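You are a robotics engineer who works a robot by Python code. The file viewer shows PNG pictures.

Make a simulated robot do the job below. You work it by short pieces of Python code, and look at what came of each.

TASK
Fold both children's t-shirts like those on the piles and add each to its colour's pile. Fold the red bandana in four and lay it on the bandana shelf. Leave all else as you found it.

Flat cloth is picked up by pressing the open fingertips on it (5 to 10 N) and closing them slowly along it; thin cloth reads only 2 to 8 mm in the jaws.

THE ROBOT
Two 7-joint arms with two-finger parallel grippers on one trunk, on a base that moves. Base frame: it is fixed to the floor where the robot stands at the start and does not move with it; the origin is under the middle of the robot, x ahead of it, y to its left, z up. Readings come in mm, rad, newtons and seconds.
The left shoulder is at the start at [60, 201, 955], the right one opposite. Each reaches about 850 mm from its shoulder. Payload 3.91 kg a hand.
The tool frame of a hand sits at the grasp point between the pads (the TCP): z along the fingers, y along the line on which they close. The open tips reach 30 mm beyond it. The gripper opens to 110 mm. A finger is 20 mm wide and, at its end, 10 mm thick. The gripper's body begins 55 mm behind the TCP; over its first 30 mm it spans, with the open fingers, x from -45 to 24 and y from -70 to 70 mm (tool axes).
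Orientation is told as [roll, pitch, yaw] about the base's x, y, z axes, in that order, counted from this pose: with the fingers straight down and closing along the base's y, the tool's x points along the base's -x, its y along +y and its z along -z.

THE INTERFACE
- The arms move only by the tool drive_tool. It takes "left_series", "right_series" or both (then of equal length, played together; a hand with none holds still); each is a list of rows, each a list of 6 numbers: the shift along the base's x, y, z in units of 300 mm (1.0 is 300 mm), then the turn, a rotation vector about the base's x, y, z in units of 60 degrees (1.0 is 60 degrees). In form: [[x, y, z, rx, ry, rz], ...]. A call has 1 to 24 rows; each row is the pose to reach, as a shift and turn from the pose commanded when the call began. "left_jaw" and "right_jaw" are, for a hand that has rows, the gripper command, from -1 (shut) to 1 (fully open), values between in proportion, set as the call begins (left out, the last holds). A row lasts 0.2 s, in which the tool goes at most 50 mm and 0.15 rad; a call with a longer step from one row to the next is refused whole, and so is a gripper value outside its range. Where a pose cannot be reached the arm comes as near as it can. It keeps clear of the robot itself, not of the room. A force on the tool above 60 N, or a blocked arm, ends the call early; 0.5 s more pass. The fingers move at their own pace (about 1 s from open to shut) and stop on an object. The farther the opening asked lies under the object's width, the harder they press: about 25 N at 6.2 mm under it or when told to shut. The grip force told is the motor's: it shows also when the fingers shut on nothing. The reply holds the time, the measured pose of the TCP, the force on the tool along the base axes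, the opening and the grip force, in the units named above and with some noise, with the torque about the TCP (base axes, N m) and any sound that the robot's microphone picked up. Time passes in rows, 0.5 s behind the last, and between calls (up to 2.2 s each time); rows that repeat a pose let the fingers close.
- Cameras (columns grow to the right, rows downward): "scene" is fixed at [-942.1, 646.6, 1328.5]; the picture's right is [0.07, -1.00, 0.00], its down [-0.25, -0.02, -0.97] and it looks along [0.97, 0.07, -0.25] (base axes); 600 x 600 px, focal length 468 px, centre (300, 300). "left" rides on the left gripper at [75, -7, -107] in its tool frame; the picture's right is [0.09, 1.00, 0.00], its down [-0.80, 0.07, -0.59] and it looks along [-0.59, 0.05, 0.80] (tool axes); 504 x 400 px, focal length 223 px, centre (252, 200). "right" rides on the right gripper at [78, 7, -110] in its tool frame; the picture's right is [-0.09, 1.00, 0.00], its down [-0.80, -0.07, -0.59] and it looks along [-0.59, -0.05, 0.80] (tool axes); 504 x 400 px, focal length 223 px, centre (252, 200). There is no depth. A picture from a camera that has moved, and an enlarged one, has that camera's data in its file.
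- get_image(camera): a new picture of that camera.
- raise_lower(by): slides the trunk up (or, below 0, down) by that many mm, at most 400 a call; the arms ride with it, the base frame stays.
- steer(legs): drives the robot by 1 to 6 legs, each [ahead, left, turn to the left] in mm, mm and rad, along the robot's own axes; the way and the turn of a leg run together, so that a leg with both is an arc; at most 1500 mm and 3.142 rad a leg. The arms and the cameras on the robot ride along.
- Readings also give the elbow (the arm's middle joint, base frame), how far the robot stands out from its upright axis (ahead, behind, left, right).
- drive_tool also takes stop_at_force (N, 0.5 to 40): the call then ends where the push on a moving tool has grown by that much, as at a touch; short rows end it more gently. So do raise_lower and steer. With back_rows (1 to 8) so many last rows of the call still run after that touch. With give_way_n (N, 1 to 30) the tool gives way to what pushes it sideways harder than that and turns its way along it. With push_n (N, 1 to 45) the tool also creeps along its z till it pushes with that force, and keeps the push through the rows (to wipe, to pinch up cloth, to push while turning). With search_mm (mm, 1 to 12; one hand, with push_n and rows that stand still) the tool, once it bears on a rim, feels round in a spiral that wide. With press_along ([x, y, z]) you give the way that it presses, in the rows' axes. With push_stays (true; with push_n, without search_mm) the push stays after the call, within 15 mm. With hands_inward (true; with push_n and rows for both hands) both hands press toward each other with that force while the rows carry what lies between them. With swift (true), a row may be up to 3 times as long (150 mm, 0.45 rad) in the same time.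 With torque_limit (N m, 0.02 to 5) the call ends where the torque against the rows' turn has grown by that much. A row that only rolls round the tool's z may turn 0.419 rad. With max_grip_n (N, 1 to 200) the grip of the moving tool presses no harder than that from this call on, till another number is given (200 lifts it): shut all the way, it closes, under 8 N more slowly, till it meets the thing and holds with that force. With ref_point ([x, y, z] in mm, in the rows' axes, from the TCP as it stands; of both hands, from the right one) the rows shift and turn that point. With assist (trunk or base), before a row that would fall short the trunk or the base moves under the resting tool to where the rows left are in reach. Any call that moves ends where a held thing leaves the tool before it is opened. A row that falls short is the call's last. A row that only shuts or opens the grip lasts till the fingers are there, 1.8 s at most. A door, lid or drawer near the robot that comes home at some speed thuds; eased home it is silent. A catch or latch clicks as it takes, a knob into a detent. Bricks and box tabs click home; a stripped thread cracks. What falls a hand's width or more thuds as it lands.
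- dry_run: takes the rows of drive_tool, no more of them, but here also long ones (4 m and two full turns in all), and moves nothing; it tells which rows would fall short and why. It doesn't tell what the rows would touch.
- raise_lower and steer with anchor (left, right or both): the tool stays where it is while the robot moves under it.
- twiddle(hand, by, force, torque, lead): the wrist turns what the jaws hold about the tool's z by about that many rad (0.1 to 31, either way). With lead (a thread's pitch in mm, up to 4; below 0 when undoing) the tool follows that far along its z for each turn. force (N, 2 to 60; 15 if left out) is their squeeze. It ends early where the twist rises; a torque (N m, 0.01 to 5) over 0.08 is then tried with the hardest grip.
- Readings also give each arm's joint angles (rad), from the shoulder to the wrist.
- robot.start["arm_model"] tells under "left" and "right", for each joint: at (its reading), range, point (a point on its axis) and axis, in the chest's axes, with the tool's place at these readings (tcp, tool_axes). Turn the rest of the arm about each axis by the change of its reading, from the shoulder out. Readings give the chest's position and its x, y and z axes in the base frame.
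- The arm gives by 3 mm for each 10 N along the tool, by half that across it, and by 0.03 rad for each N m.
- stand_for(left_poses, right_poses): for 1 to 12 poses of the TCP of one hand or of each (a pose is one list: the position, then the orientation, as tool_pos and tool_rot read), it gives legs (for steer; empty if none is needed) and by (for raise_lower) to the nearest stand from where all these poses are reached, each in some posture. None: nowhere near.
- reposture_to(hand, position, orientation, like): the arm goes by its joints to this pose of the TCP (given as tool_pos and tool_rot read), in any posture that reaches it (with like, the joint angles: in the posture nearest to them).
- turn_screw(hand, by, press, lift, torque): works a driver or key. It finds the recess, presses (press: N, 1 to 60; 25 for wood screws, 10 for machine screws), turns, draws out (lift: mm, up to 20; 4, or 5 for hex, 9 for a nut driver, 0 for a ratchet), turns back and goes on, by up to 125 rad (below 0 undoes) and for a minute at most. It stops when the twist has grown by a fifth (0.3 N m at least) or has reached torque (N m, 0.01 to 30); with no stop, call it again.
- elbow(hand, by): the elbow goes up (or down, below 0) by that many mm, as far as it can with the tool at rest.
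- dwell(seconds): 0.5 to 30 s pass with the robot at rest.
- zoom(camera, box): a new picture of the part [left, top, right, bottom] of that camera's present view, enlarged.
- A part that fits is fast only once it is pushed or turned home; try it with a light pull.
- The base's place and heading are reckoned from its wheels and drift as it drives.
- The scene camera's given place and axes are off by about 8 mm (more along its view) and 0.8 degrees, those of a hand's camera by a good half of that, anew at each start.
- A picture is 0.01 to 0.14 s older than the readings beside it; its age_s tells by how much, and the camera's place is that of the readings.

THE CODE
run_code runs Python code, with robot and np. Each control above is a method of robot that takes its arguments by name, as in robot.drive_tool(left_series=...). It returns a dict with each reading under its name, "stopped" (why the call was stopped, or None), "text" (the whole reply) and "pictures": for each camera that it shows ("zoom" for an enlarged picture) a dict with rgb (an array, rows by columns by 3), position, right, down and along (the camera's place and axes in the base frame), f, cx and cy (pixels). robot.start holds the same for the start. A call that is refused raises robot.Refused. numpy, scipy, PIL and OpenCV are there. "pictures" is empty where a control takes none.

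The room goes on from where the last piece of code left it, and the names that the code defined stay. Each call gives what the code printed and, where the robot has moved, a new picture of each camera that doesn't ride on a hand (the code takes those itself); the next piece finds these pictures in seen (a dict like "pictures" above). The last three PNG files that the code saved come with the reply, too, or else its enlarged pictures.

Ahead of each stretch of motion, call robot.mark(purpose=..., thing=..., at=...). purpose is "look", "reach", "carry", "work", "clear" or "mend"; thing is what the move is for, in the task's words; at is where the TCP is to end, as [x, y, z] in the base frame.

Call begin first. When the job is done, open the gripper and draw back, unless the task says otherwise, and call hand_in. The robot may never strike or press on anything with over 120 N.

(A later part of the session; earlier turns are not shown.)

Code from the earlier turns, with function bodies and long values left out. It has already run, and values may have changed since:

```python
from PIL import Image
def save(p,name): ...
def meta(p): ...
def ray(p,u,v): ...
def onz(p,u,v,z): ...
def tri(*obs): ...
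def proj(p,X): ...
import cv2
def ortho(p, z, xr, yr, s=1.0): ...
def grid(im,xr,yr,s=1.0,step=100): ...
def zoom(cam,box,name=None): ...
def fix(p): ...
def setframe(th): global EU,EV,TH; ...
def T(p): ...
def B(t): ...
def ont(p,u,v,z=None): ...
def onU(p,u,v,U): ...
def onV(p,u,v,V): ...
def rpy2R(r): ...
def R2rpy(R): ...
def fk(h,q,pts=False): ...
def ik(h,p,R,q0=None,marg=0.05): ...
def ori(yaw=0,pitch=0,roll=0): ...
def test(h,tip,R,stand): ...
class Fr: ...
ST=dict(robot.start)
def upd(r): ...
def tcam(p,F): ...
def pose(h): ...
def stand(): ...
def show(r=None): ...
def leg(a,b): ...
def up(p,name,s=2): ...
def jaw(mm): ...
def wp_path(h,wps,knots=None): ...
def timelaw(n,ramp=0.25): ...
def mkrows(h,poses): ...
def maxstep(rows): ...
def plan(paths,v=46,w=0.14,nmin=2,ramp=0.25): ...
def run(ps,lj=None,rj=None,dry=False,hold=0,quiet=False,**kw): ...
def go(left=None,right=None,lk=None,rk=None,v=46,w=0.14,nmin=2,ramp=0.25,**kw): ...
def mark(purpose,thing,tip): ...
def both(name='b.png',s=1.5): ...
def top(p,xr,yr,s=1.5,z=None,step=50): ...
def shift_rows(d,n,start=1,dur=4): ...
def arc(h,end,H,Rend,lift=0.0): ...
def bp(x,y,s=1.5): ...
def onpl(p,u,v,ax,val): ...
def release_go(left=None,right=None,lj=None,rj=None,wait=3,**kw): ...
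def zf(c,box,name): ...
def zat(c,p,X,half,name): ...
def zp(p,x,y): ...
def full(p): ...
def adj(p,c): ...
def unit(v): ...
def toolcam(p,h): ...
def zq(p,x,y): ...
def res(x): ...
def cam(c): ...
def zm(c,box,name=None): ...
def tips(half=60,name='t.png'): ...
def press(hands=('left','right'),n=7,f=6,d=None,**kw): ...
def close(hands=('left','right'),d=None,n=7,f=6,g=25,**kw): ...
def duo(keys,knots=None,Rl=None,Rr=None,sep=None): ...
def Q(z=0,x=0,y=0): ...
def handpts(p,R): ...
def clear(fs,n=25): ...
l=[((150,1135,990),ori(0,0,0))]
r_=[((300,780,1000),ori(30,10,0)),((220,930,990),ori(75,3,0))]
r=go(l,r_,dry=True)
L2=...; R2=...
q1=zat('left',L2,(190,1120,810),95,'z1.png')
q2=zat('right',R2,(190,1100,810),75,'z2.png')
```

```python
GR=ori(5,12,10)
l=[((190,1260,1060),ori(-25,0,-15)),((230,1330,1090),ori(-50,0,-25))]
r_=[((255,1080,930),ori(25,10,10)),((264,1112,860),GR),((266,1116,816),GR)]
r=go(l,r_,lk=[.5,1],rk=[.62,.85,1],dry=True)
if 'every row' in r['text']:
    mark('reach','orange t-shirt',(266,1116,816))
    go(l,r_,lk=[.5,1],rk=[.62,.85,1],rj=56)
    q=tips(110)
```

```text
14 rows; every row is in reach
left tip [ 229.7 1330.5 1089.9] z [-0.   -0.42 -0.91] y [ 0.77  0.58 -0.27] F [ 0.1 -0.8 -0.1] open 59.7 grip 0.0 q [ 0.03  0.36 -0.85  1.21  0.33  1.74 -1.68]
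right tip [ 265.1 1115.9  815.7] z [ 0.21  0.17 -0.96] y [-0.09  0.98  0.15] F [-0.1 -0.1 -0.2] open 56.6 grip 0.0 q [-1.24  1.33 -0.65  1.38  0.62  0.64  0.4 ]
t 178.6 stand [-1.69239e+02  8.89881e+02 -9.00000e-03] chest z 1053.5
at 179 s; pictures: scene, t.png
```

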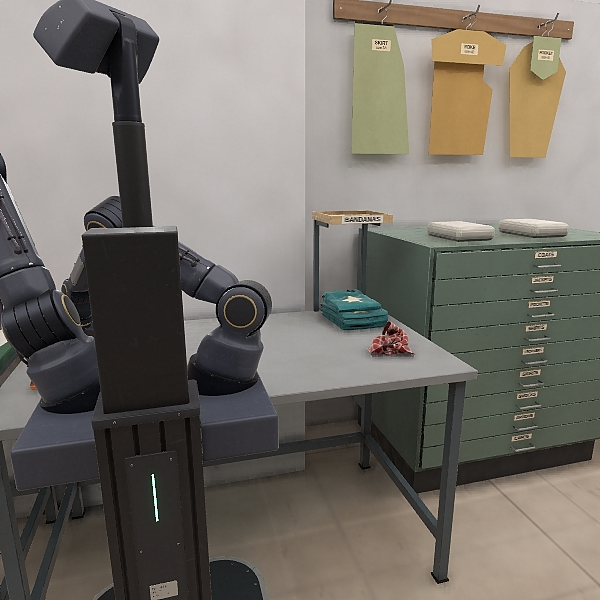

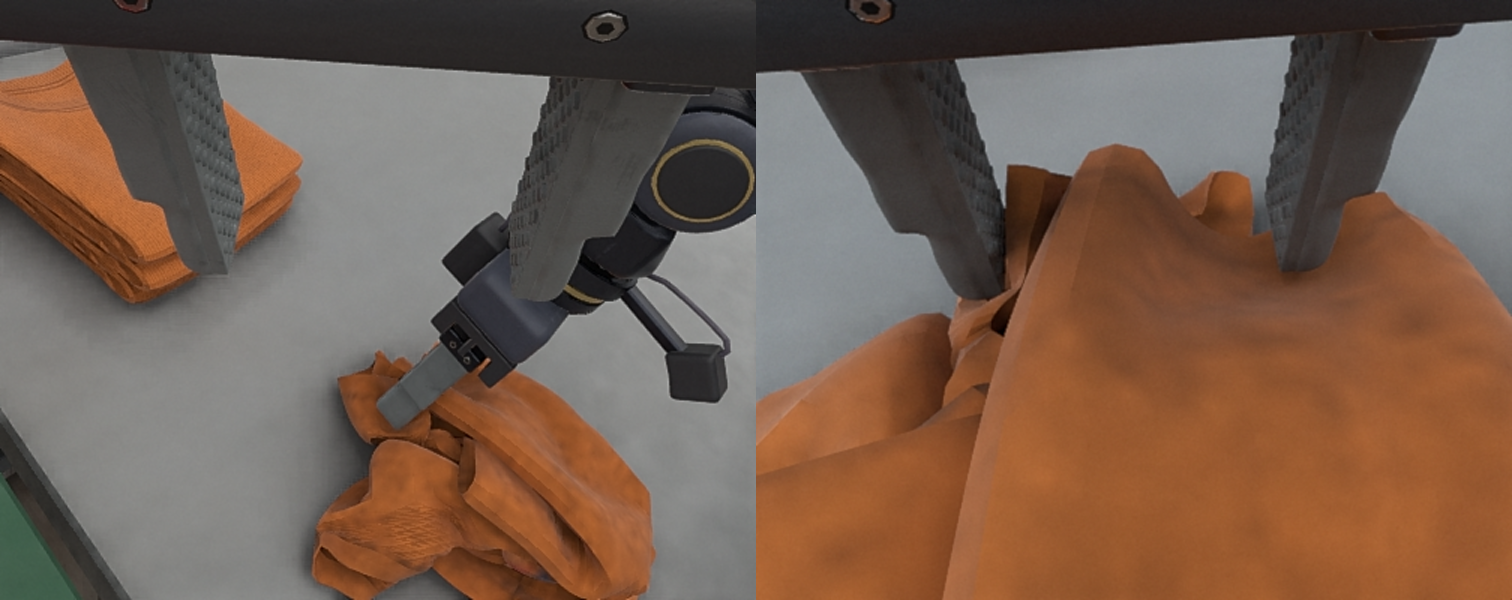

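```python
close(('right',),f=0,g=200,n=5)
r_=[((255,1085,1000),ori(5,20,10)),((270,900,1240),ori(3,40,5)),((320,560,1370),ori(0,55,0))]
r=go(right=r_,dry=True)
if 'every row' in r['text'] and ST['right_opening']>1:
    mark('work','orange t-shirt',(320,560,1370))
    go(right=r_)
    zm('scene',[215,120,455,400],'z1.png')
    L2,R2=both()
```

```text
left tip [ 229.8 1330.4 1089.7] z [-0.   -0.42 -0.91] y [ 0.77  0.58 -0.27] F [ 0.4 -0.8 -0.4] open 59.7 grip 0.0 q [ 0.03  0.36 -0.85  1.21  0.33  1.74 -1.68]
right tip [ 265.5 1116.4  815.5] z [ 0.21  0.17 -0.96] y [-0.09  0.98  0.16] F [-0.2 -0.  -0.2] open 5.5 grip 24.2 q [-1.23  1.33 -0.64  1.38  0.63  0.63  0.39]
t 181.8 stand [-1.69239e+02  8.89881e+02 -9.00000e-03] chest z 1053.5
24 rows; every row is in reach
left tip [ 229.9 1329.7 1090.1] z [-0.   -0.42 -0.91] y [ 0.77  0.58 -0.27] F [ 0.3 -0.6 -0.2] open 59.7 grip 0.1 q [ 0.04  0.36 -0.85  1.21  0.33  1.74 -1.68]
right tip [ 320.6  559.1 1370.2] z [ 0.82 -0.01 -0.57] y [ 0.01  1.   -0.01] F [-1.   0.1 -1. ] open 5.5 grip 23.7 q [-1.89  0.32 -2.24  1.27  0.28  1.05 -0.42]
t 187.1 stand [-1.69239e+02  8.89881e+02 -9.00000e-03] chest z 1053.9
at 188 s; pictures: scene, z1.png, b.png
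```

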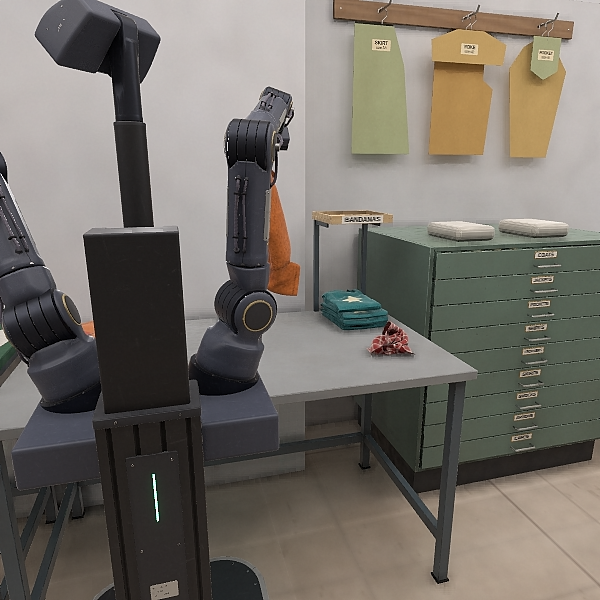

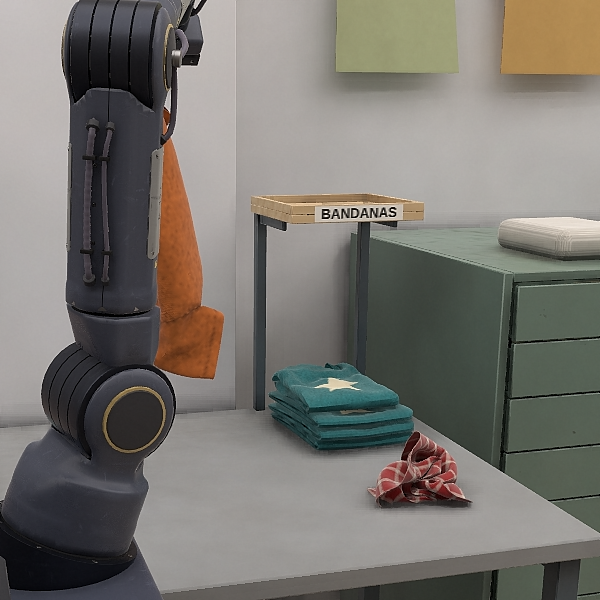

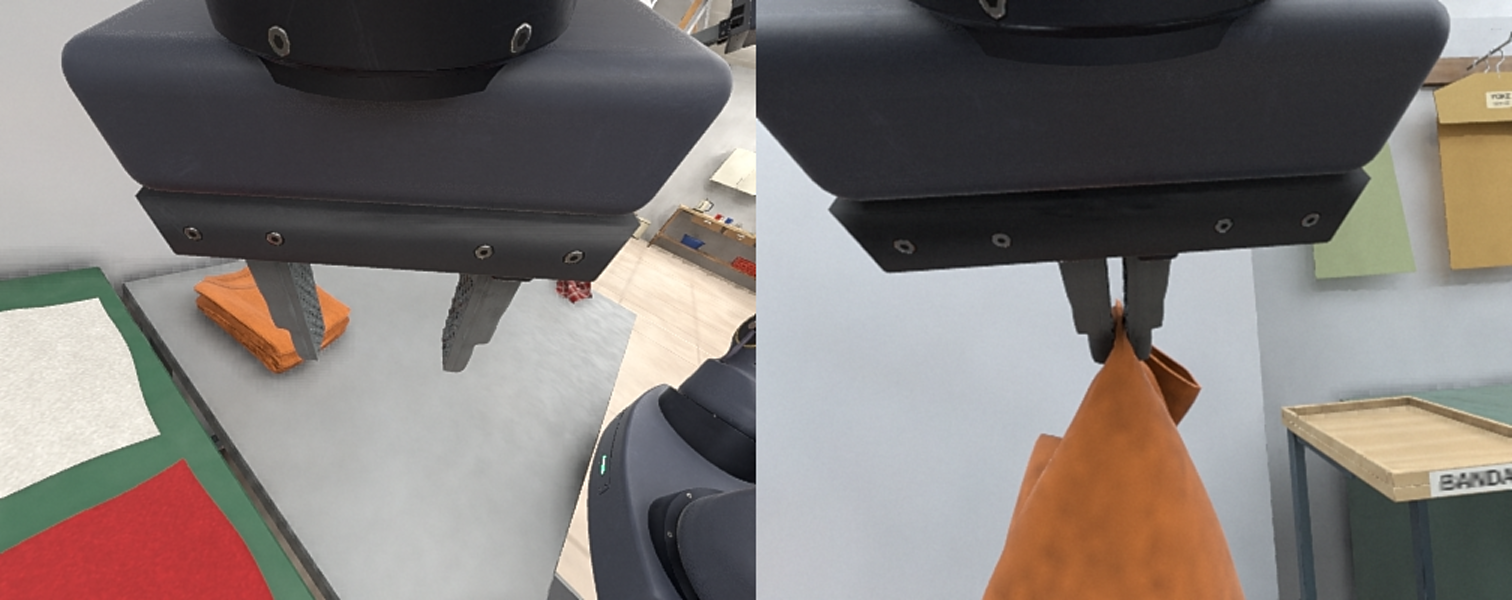

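```python
def axes(z,x):
    z=unit(z); x=np.array(x,float); x=unit(x-z*(x@z)); return np.array([x,np.cross(z,x),z]).T
VL=axes((0.2,-0.98,0),(-1,0,0))
l=[((215,900,1140),VL)]
r=go(l,dry=True)
if 'every row' in r['text']:
    mark('reach','orange t-shirt',(215,900,1140))
    go(l,lj=50)
    L2=cam('left')
    def upright(p,name,s=2):
        # turn the picture so that world-up is up
        a=np.degrees(np.arctan2(-p['right'][2],-p['down'][2]))
        k=int(round(a/90))%4; im=np.rot90(p['rgb'],-k)
        Image.fromarray(cv2.resize(np.ascontiguousarray(im),None,fx=s,fy=s,interpolation=cv2.INTER_CUBIC)).save(name); return k
    print(upright(L2,'l.png'))
```

```text
13 rows; every row is in reach
left tip [ 214.8  901.  1139.9] z [ 0.2  -0.98 -0.  ] y [-0.  0. -1.] F [ 0.9 -1.4 -0.4] open 49.9 grip 0.0 q [-0.45  0.23 -0.53  2.22  1.52  1.3  -0.88]
right tip [ 320.7  558.8 1370.4] z [ 0.82 -0.01 -0.57] y [ 0.01  1.   -0.01] F [-0.7  0.  -0.8] open 5.5 grip 23.5 q [-1.89  0.31 -2.23  1.26  0.28  1.05 -0.42]
t 194.6 stand [-1.69239e+02  8.89881e+02 -9.00000e-03] chest z 1053.6
1
at 195 s; pictures: scene, l.png
```

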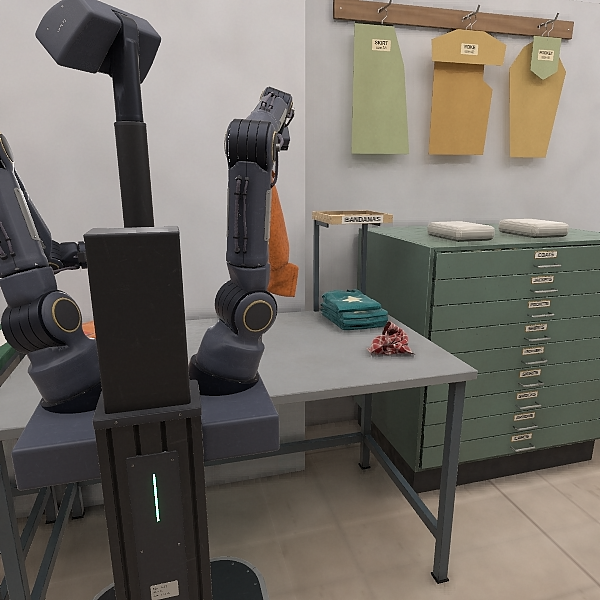

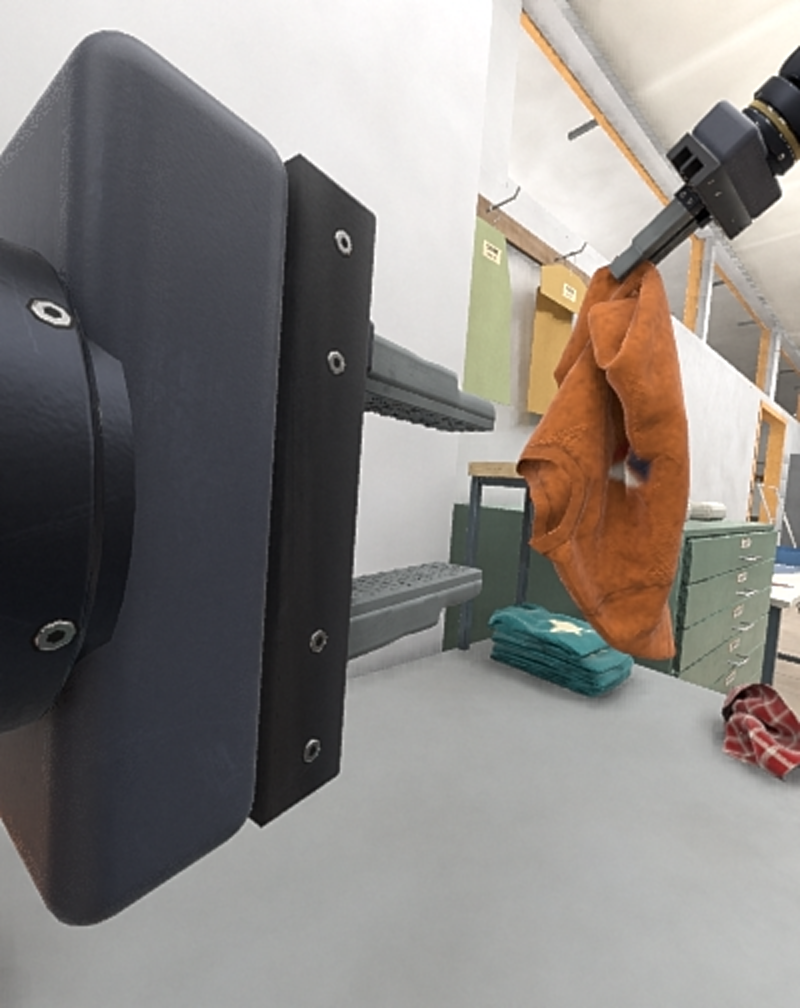

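```python
def zup(c,p,X,half,name,s=1.8):
    u,v=proj(p,X); b=[u-half,v-half*.8,u+half,v+half*.8]
    dx=max(0,-b[0])-max(0,b[2]-504); dy=max(0,-b[1])-max(0,b[3]-400)
    q=zm(c,[b[0]+dx,b[1]+dy,b[2]+dx,b[3]+dy]); k=upright(q,name,s); q['k']=k; q['s']=s; return q
def uq(q,x,y):
    x/=q['s'];y/=q['s'];H,W=q['rgb'].shape[:2];k=q['k']
    return (q,)+{0:(x,y),1:(y,H-x),2:(W-x,H-y),3:(W-y,x)}[k]
q1=zup('left',L2,(320,580,1160),110,'z1.png',2)
q2=zup('left',L2,(340,600,1290),55,'z2.png',2)
q3=zup('left',L2,(350,600,1080),60,'z3.png',2)
```

```text
at 195 s; pictures: z1.png, z2.png, z3.png
```

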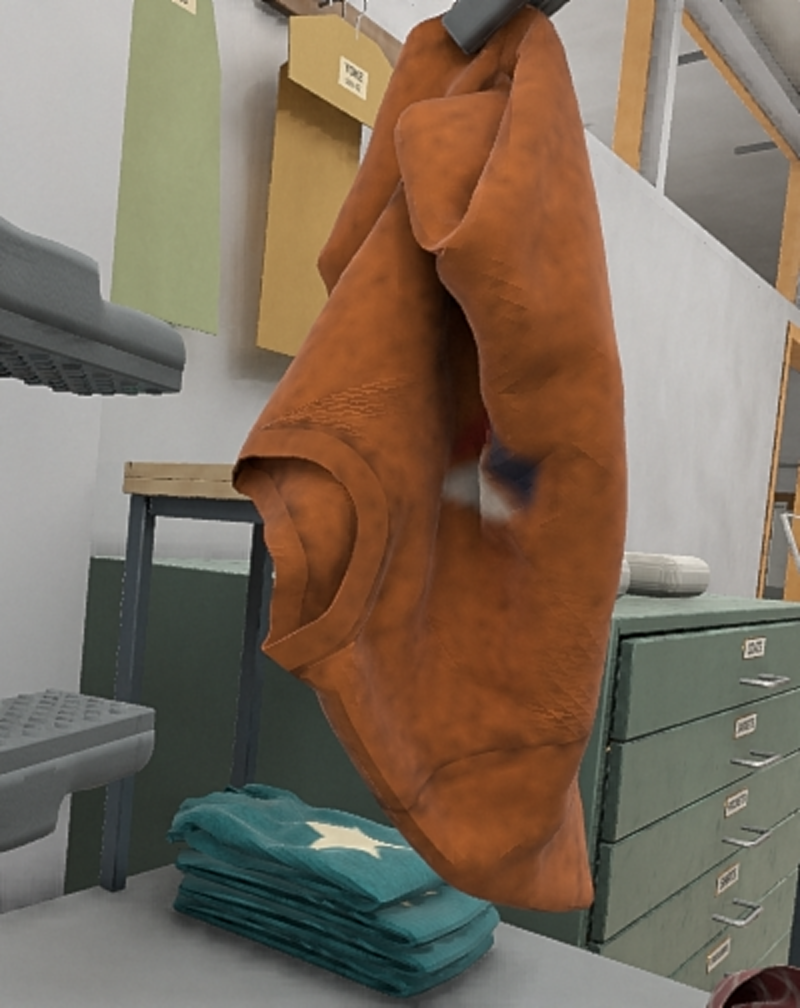

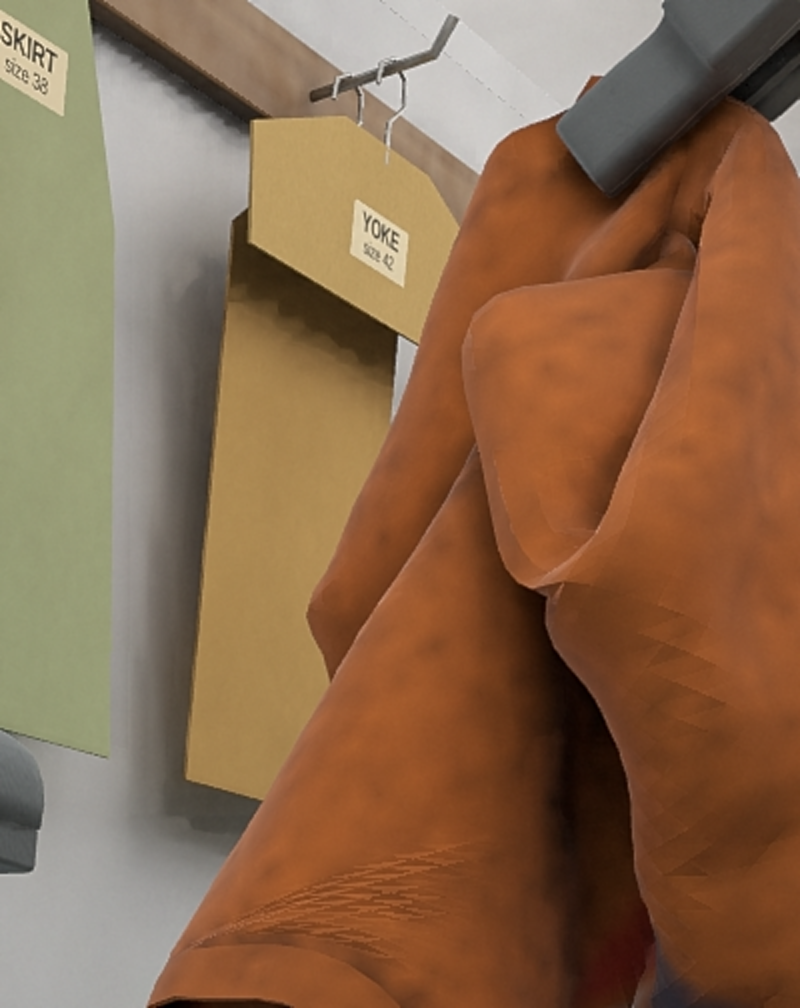

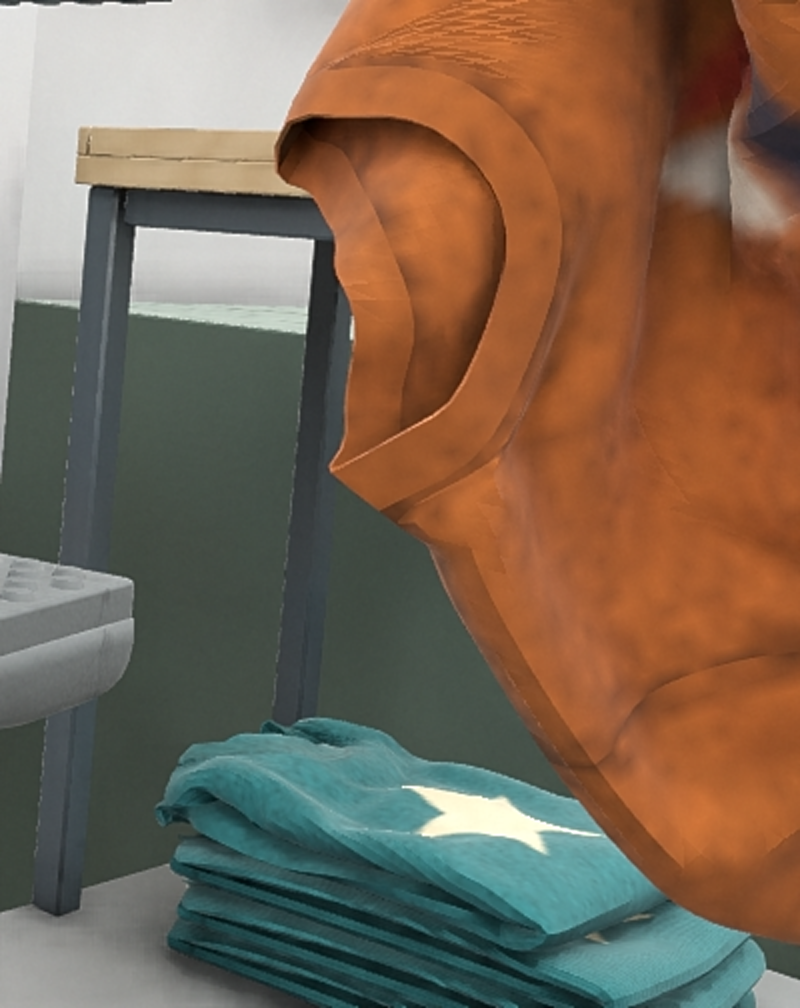

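```python
for V in (540,580,620):
    print(V,'seam',onpl(*uq(q3,575,770),1,V),'collar low',onpl(*uq(q3,333,468),1,V),'collar up',onpl(*uq(q3,278,165),1,V),'bottom',onpl(*uq(q1,590,908),1,V))
zs=zm('scene',[240,220,330,310],'z1.png')
print(onpl(*uq(q1,470,40),1,559))
```

```text
540 seam [ 324.8  540.  1011. ] collar low [ 405.7  540.  1079.6] collar up [ 434.4  540.  1168.9] bottom [238. 540. 994.]
580 seam [ 307.   580.  1021.7] collar low [ 381.2  580.  1084.8] collar up [ 407.6  580.  1166.8] bottom [ 227.3  580.  1006.2]
620 seam [ 289.1  620.  1032.5] collar low [ 356.8  620.  1089.9] collar up [ 380.8  620.  1164.6] bottom [ 216.5  620.  1018.3]
[ 318.4  559.  1372.9]
at 195 s; pictures: z1.png
```

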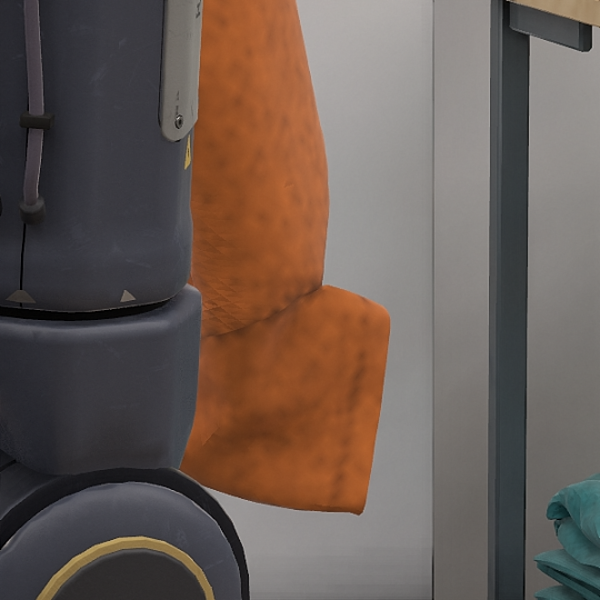

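```python
print('sleeve tip',tri(uq(q1,590,908),(zs,362,513)))
print('armpit',tri(uq(q1,585,742),(zs,323,287)))
for ang in (100,120):
    RRn=Q(ang)@ori(0,25,0)
    print(ang,test('right',(260,680,1340),RRn,(-169,890,1054,0)))
GL=axes((0.25,-0.97,0),(0,0,-1))
print(test('left',(250,760,990),GL,(-169,890,1054,0)))
```

```text
sleeve tip (array([251.8, 487.8, 975.3]), [2.8, 2.8])
armpit (array([ 258. ,  505. , 1067.6]), [9.4, 9.4])
100 (array([ 0.08,  0.26,  0.4 ,  0.82,  0.  ,  1.96, -1.42]), np.float64(42.3))
120 (array([ 0.06,  0.26,  0.38,  0.85, -0.  ,  1.96, -1.74]), np.float64(67.0))
(array([ 0.6 ,  1.36,  1.04,  2.1 , -1.06, -0.27, -0.61]), np.float64(0.0))
at 195 s; pictures: none, as the robot has not moved
```

```python
RH=ori(85,14,32)
r_=[((240,660,1350),RH)]; l=[((195,850,995),GL)]
r=go(l,r_,v=30,w=.11,dry=True)
if 'every row' in r['text']:
    mark('reach','orange t-shirt',(195,850,995))
    go(l,r_,v=30,w=.11,lj=64)
    L2=cam('left'); upright(L2,'l.png',1.6)
```

```text
18 rows; every row is in reach
left tip [194.8 848.9 995.1] z [ 0.25 -0.97 -0.  ] y [ 0.97  0.25 -0.  ] F [ 0.9 -1.5 -0.4] open 64.0 grip 0.1 q [-0.64  0.93 -0.75  2.36  1.96  1.77 -3.02]
right tip [ 238.3  658.1 1349.3] z [ 0.24  0.52 -0.82] y [-0.97  0.21 -0.15] F [-0.2 -0.  -0.9] open 5.5 grip 23.0 q [-2.25 -0.35 -1.48  0.88 -0.37  1.92 -0.93]
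t 198.8 stand [-1.69239e+02  8.89881e+02 -9.00000e-03] chest z 1053.5
at 199 s; pictures: scene, l.png
```

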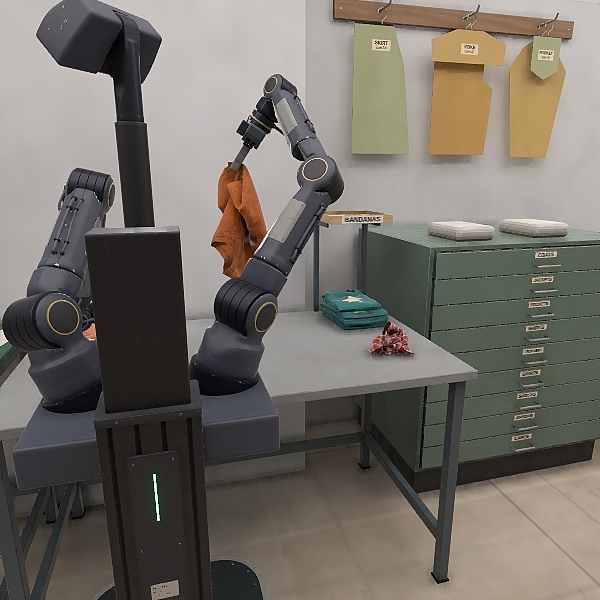

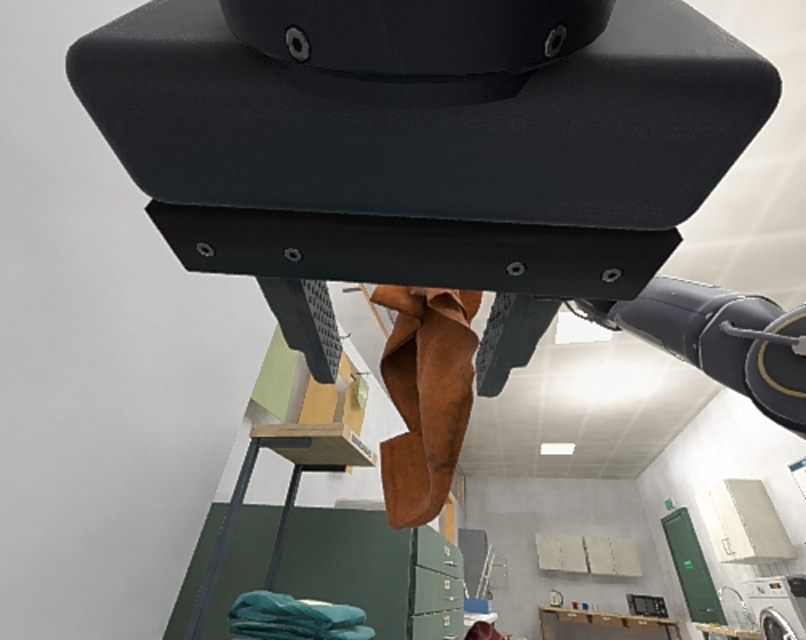

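```python
zs=zm('scene',[180,160,300,290],'z1.png')
q1=zup('left',L2,(235,680,1030),90,'z2.png',1.6)
```

```text
at 200 s; pictures: z1.png, z2.png
```

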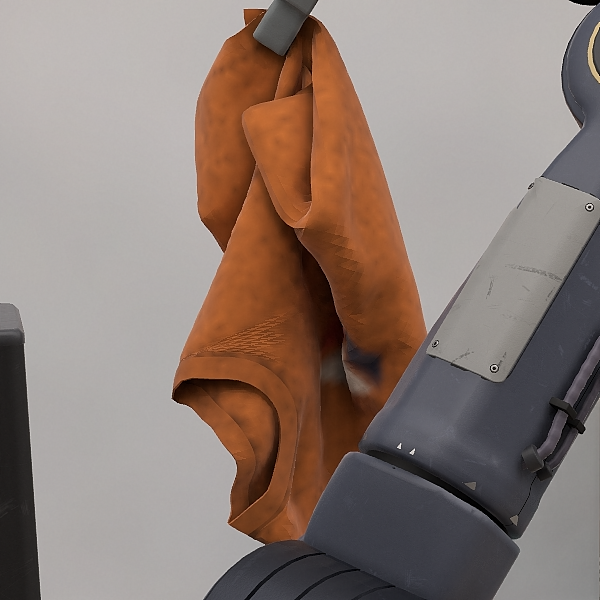

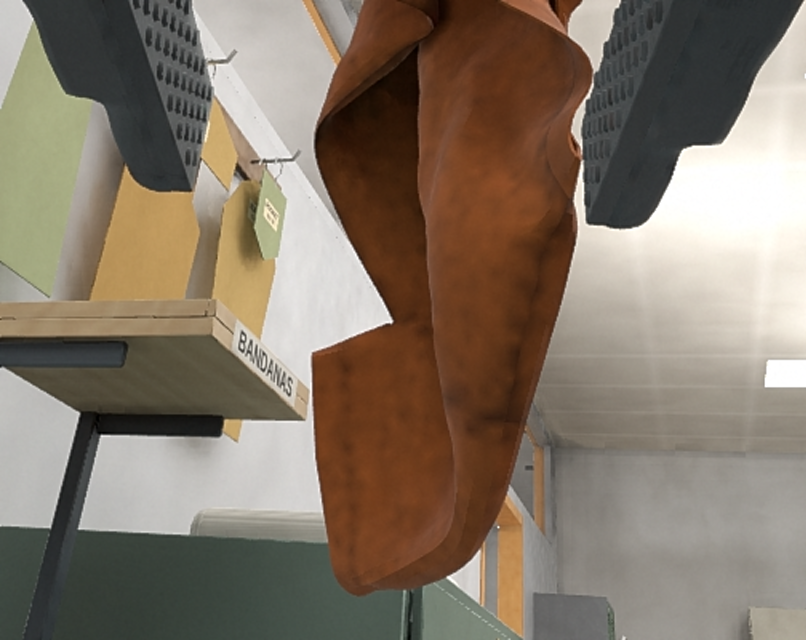

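```python
t,R=pose('right'); print('tip in scene',onpl(zs,268,47,0,t[0]-10),t+9*R[:,1],t-9*R[:,1])
ct=tri(uq(q1,580,155),(zs,230,522)); print('collar low',ct)
for V in (620,640,660,680):
    p=onpl(*uq(q1,520,422),1,V); print(V,p,np.linalg.norm(p-ct[0]).round(), 'edge above',onpl(*uq(q1,545,320),1,V+15))
```

```text
tip in scene [ 228.3  664.2 1345.1] [ 229.64474849  660.00409156 1347.94691581] [ 247.03141814  656.27177    1350.73501454]
collar low (array([ 172.8,  704. , 1074.2]), [0.0, 0.0])
620 [ 202.6  620.  1013.7] 108.0 edge above [ 191.8  635.  1045.4]
640 [ 200.1  640.  1008.3] 96.0 edge above [ 189.7  655.  1038. ]
660 [ 197.5  660.  1003. ] 87.0 edge above [ 187.6  675.  1030.7]
680 [194.9 680.  997.6] 83.0 edge above [ 185.6  695.  1023.3]
at 200 s; pictures: none, as the robot has not moved
```

```python
l=[((190,740,1008),GL),((208,626,1014),GL)]
r=go(l,v=36,dry=True)
if 'every row' in r['text']:
    mark('reach','orange t-shirt',(208,626,1014))
    go(l,v=36)
    L2=cam('left'); q1=zup('left',L2,pose('left')[0],120,'z2.png',1.6)
```

```text
8 rows; every row is in reach
left tip [ 207.5  625.9 1013.5] z [ 0.24 -0.97 -0.  ] y [ 0.97  0.24 -0.  ] F [ 0.8 -1.3 -0.4] open 64.0 grip 0.0 q [-1.03  1.03 -0.4   2.01  2.56  1.29 -2.86]
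right tip [ 238.3  657.8 1349.2] z [ 0.24  0.52 -0.82] y [-0.97  0.21 -0.15] F [-0.1  0.  -0.8] open 5.5 grip 23.5 q [-2.26 -0.35 -1.48  0.88 -0.37  1.92 -0.93]
t 202.5 stand [-1.69239e+02  8.89881e+02 -9.00000e-03] chest z 1053.5
at 203 s; pictures: scene, z2.png
```

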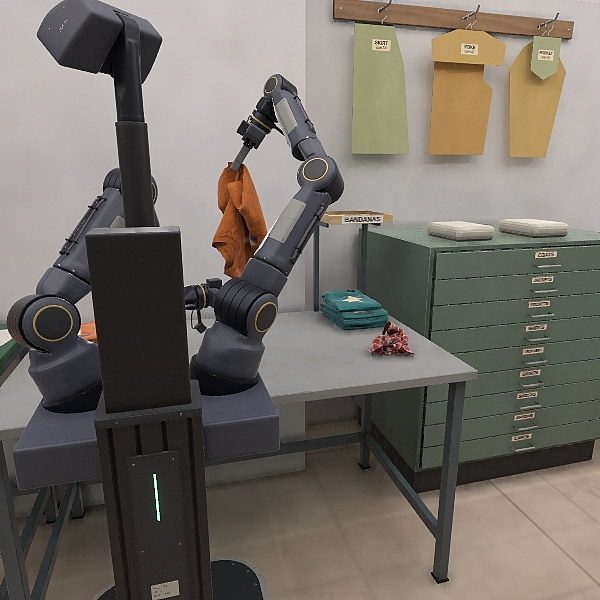

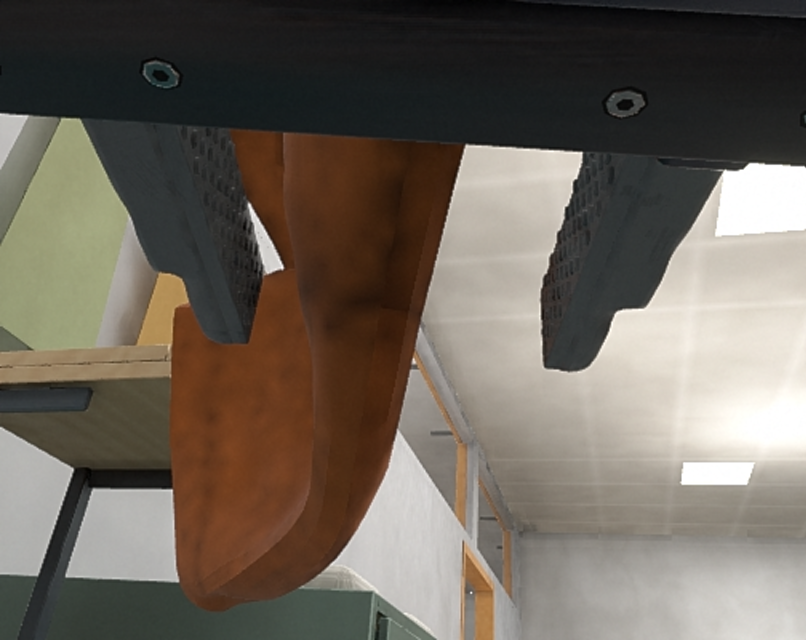

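```python
def qxy(q,X):
    u,v=proj(q,X);H,W=q['rgb'].shape[:2];k=q['k']
    return np.round(np.array({0:(u,v),1:(H-v,u),2:(W-u,H-v),3:(v,W-u)}[k])*q['s'])
for X in [(202.6,620,1013.7),(201.3,630,1011),(200.1,640,1008.3),(197.5,660,1003)]: print(X,qxy(q1,X))
```

```text
(202.6, 620, 1013.7) [428. 328.]
(201.3, 630, 1011) [424. 317.]
(200.1, 640, 1008.3) [419. 305.]
(197.5, 660, 1003) [408. 274.]
at 203 s; pictures: none, as the robot has not moved
```

```python
go([((211,613,1016),GL)],v=14,quiet=True)
close(('left',),f=0,g=200,n=6)
q1=zup('left',cam('left'),pose('left')[0],120,'z2.png',1.6)
HLh=ori(-90,25,-32)
GRh=axes((0.3,0.92,-0.25),(0,0,-1))
l=[((228,745,1150),ori(-90,20,-62)),((245,790,1345),HLh)]; r_=[((240,595,1270),ori(85,16,50)),((235,590,1130),GRh)]
r=go(l,r_,lk=[.5,1],rk=[.5,1],v=36,dry=True)
```

```text
left tip [ 211.6  613.4 1016.8] z [ 0.26 -0.97  0.  ] y [ 0.97  0.26 -0.  ] F [ 0.9 -1.4 -0.5] open 2.7 grip 24.9 q [-1.04  1.04 -0.39  1.97  2.58  1.25 -2.84]
right tip [ 238.3  657.8 1349.2] z [ 0.24  0.52 -0.82] y [-0.97  0.21 -0.15] F [-0.1  0.  -0.9] open 5.5 grip 23.4 q [-2.26 -0.35 -1.48  0.88 -0.37  1.92 -0.93]
t 206.4 stand [-1.69239e+02  8.89881e+02 -9.00000e-03] chest z 1053.5
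15 rows; every row is in reach
at 206 s; pictures: scene, z2.png
```

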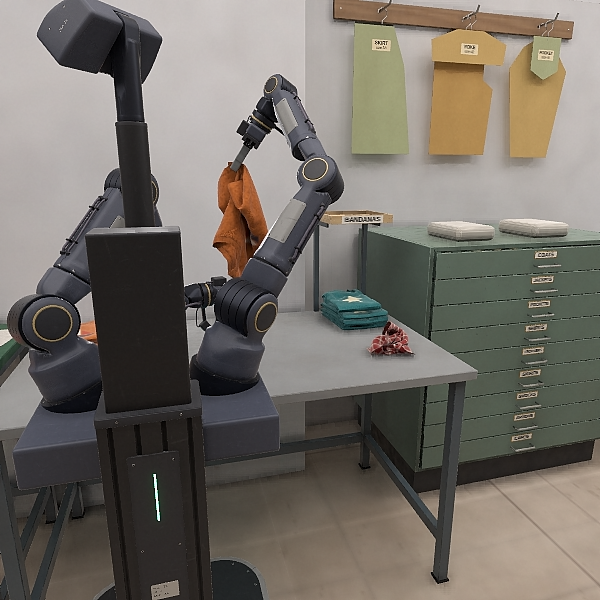

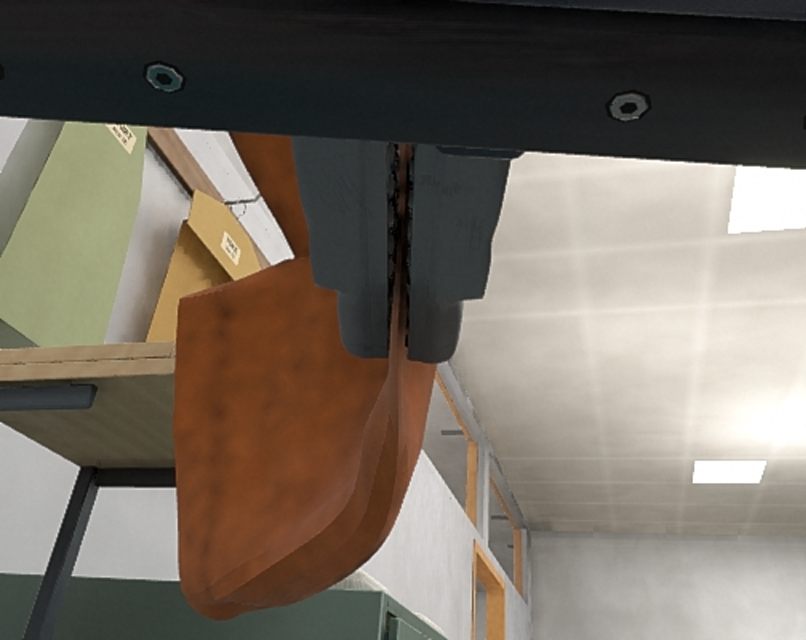

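```python
mark('work','orange t-shirt',(245,790,1345))
go(l,r_,lk=[.5,1],rk=[.5,1],v=36)
zs=zm('scene',[170,140,330,330],'z1.png')
```

```text
left tip [ 245.3  790.4 1344.1] z [ 0.42 -0.48 -0.77] y [0.91 0.22 0.36] F [ 0.5 -1.8 -1.5] open 2.7 grip 25.9 q [-1.51  0.48 -1.04  1.03  0.33  1.36 -0.89]
right tip [ 235.9  592.2 1130.5] z [ 0.29  0.92 -0.25] y [-0.95  0.3  -0.  ] F [-0.1  0.6  0.1] open 5.5 grip 23.3 q [-1.5  -1.08 -1.23  1.66 -0.2   1.3  -1.18]
t 209.9 stand [-1.69239e+02  8.89881e+02 -9.00000e-03] chest z 1053.3
at 210 s; pictures: scene, z1.png
```

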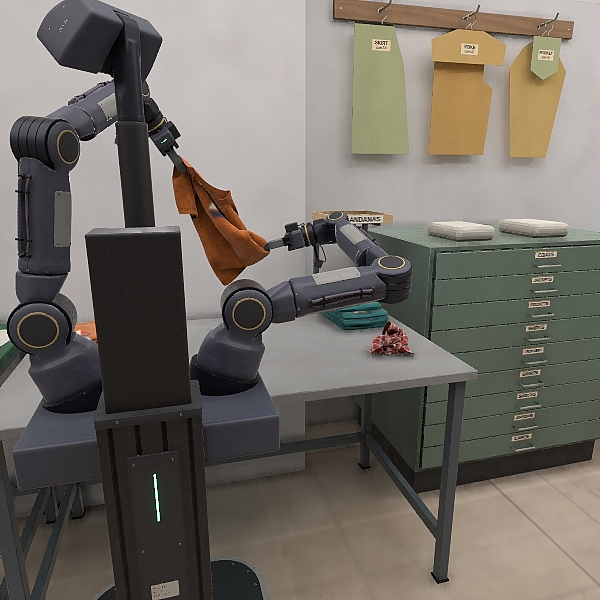

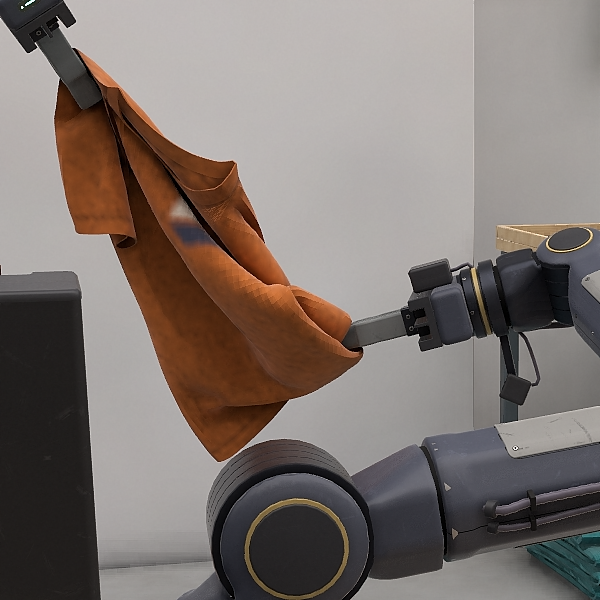

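```python
mark('clear','orange t-shirt',(215,520,1130))
release_go(right=[((215,520,1130),axes((0.25,0.96,-0.05),(0,0,-1)))],rj=64,wait=2,v=25)
zs=zm('scene',[165,150,315,320],'z1.png')
R2=cam('right'); upright(R2,'r.png',1.6)
```

```text
left tip [ 244.9  790.4 1344.6] z [ 0.42 -0.49 -0.77] y [0.91 0.22 0.36] F [ 0.6 -1.1 -0.7] open 2.7 grip 24.9 q [-1.51  0.48 -1.04  1.03  0.33  1.36 -0.89]
right tip [ 214.9  520.6 1130.2] z [ 0.26  0.97 -0.05] y [-0.97  0.26  0.  ] F [-0.  -0.1 -0.4] open 64.0 grip 0.0 q [-1.48 -1.23 -1.23  1.47 -0.12  1.52 -1.25]
t 213.9 stand [-1.69239e+02  8.89881e+02 -9.00000e-03] chest z 1053.3
at 215 s; pictures: scene, z1.png, r.png
```

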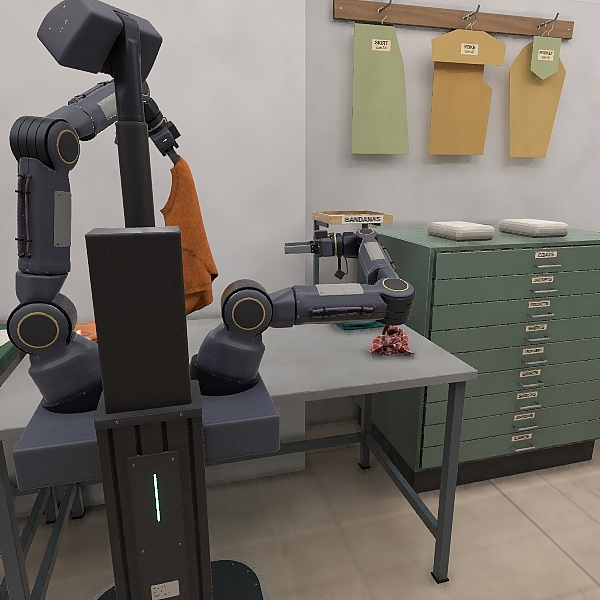

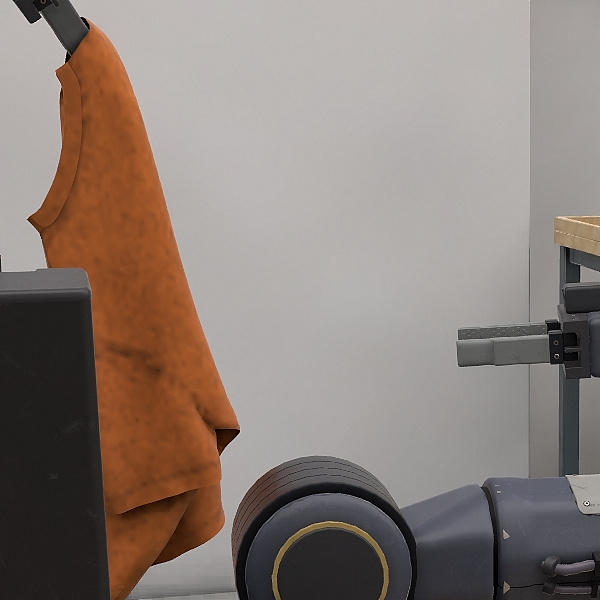

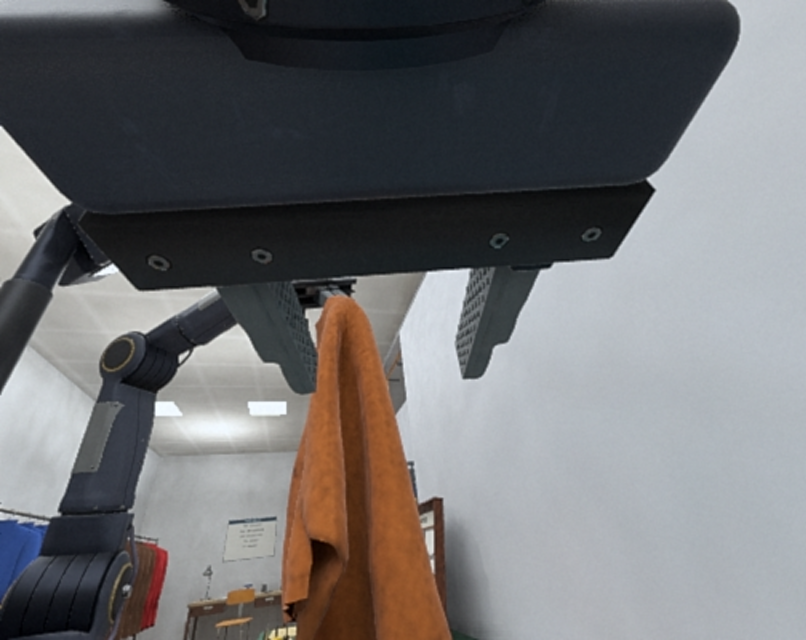

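```python
L2=cam('left'); q1=zf('left',[102,0,402,240],'z1.png')
q2=zup('right',R2,(240,790,1120),110,'z2.png',1.6)
print(onpl(zs,28,219,0,220),onpl(zs,95,345,0,220),onpl(zs,240,432,0,220))
```

```text
[ 220.   854.4 1237.6] [ 220.   811.8 1141.1] [ 220.   704.  1066.9]
at 218 s; pictures: z1.png, z2.png
```

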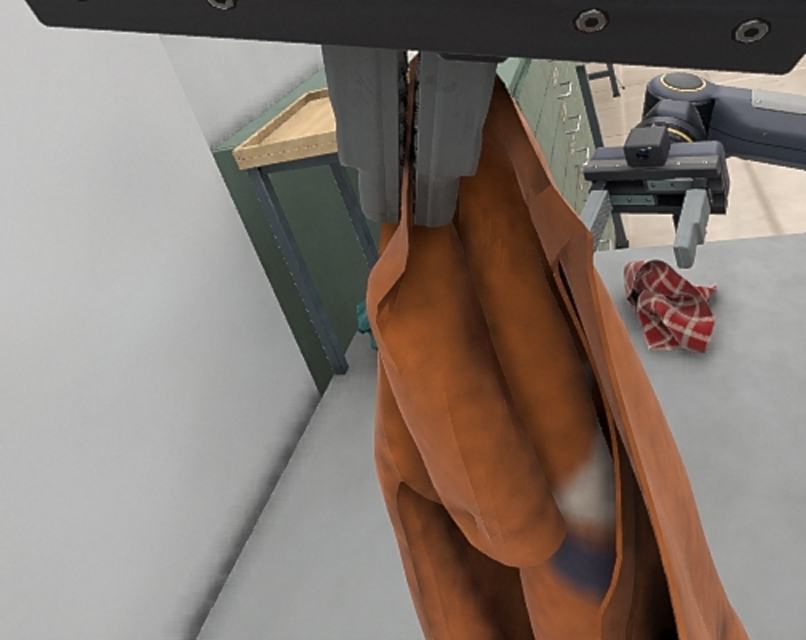

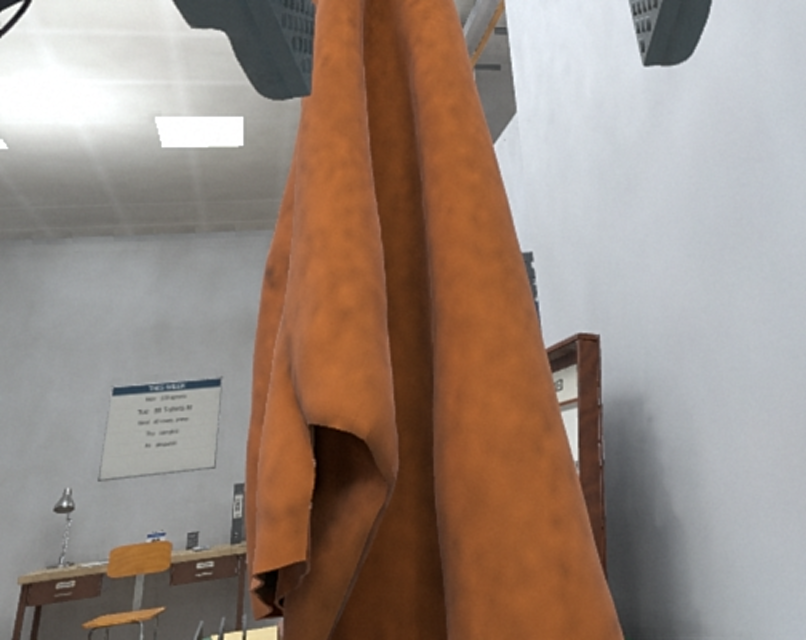

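```python
HL2=ori(50,25,-10); GR2=axes((0.5,0.866,0),(0,0,-1))
l=[((275,770,1305),HL2)]; r_=[((190,545,1090),GR2)]
r=go(l,r_,w=.12,dry=True)
if 'every row' in r['text']:
    mark('work','orange t-shirt',(275,770,1305))
    go(l,r_,w=.12)
    R2=cam('right'); upright(R2,'r.png',1.6)
    zs=zm('scene',[160,160,310,330],'z1.png')
```

```text
24 rows; every row is in reach
left tip [ 274.8  769.6 1305.6] z [ 0.42 -0.16 -0.89] y [-0.69  0.58 -0.43] F [ 0.5 -0.7 -0.5] open 2.7 grip 24.7 q [-1.38  0.9  -1.44  0.7   0.64  1.7   1.34]
right tip [ 190.   545.  1090.2] z [0.49 0.87 0.  ] y [-0.87  0.49  0.  ] F [-0.2 -0.3 -0.2] open 64.0 grip 0.1 q [-1.16 -1.22 -1.33  1.84  0.02  1.17 -1.48]
t 225.4 stand [-1.69239e+02  8.89881e+02 -9.00000e-03] chest z 1053.2
at 226 s; pictures: scene, r.png, z1.png
```

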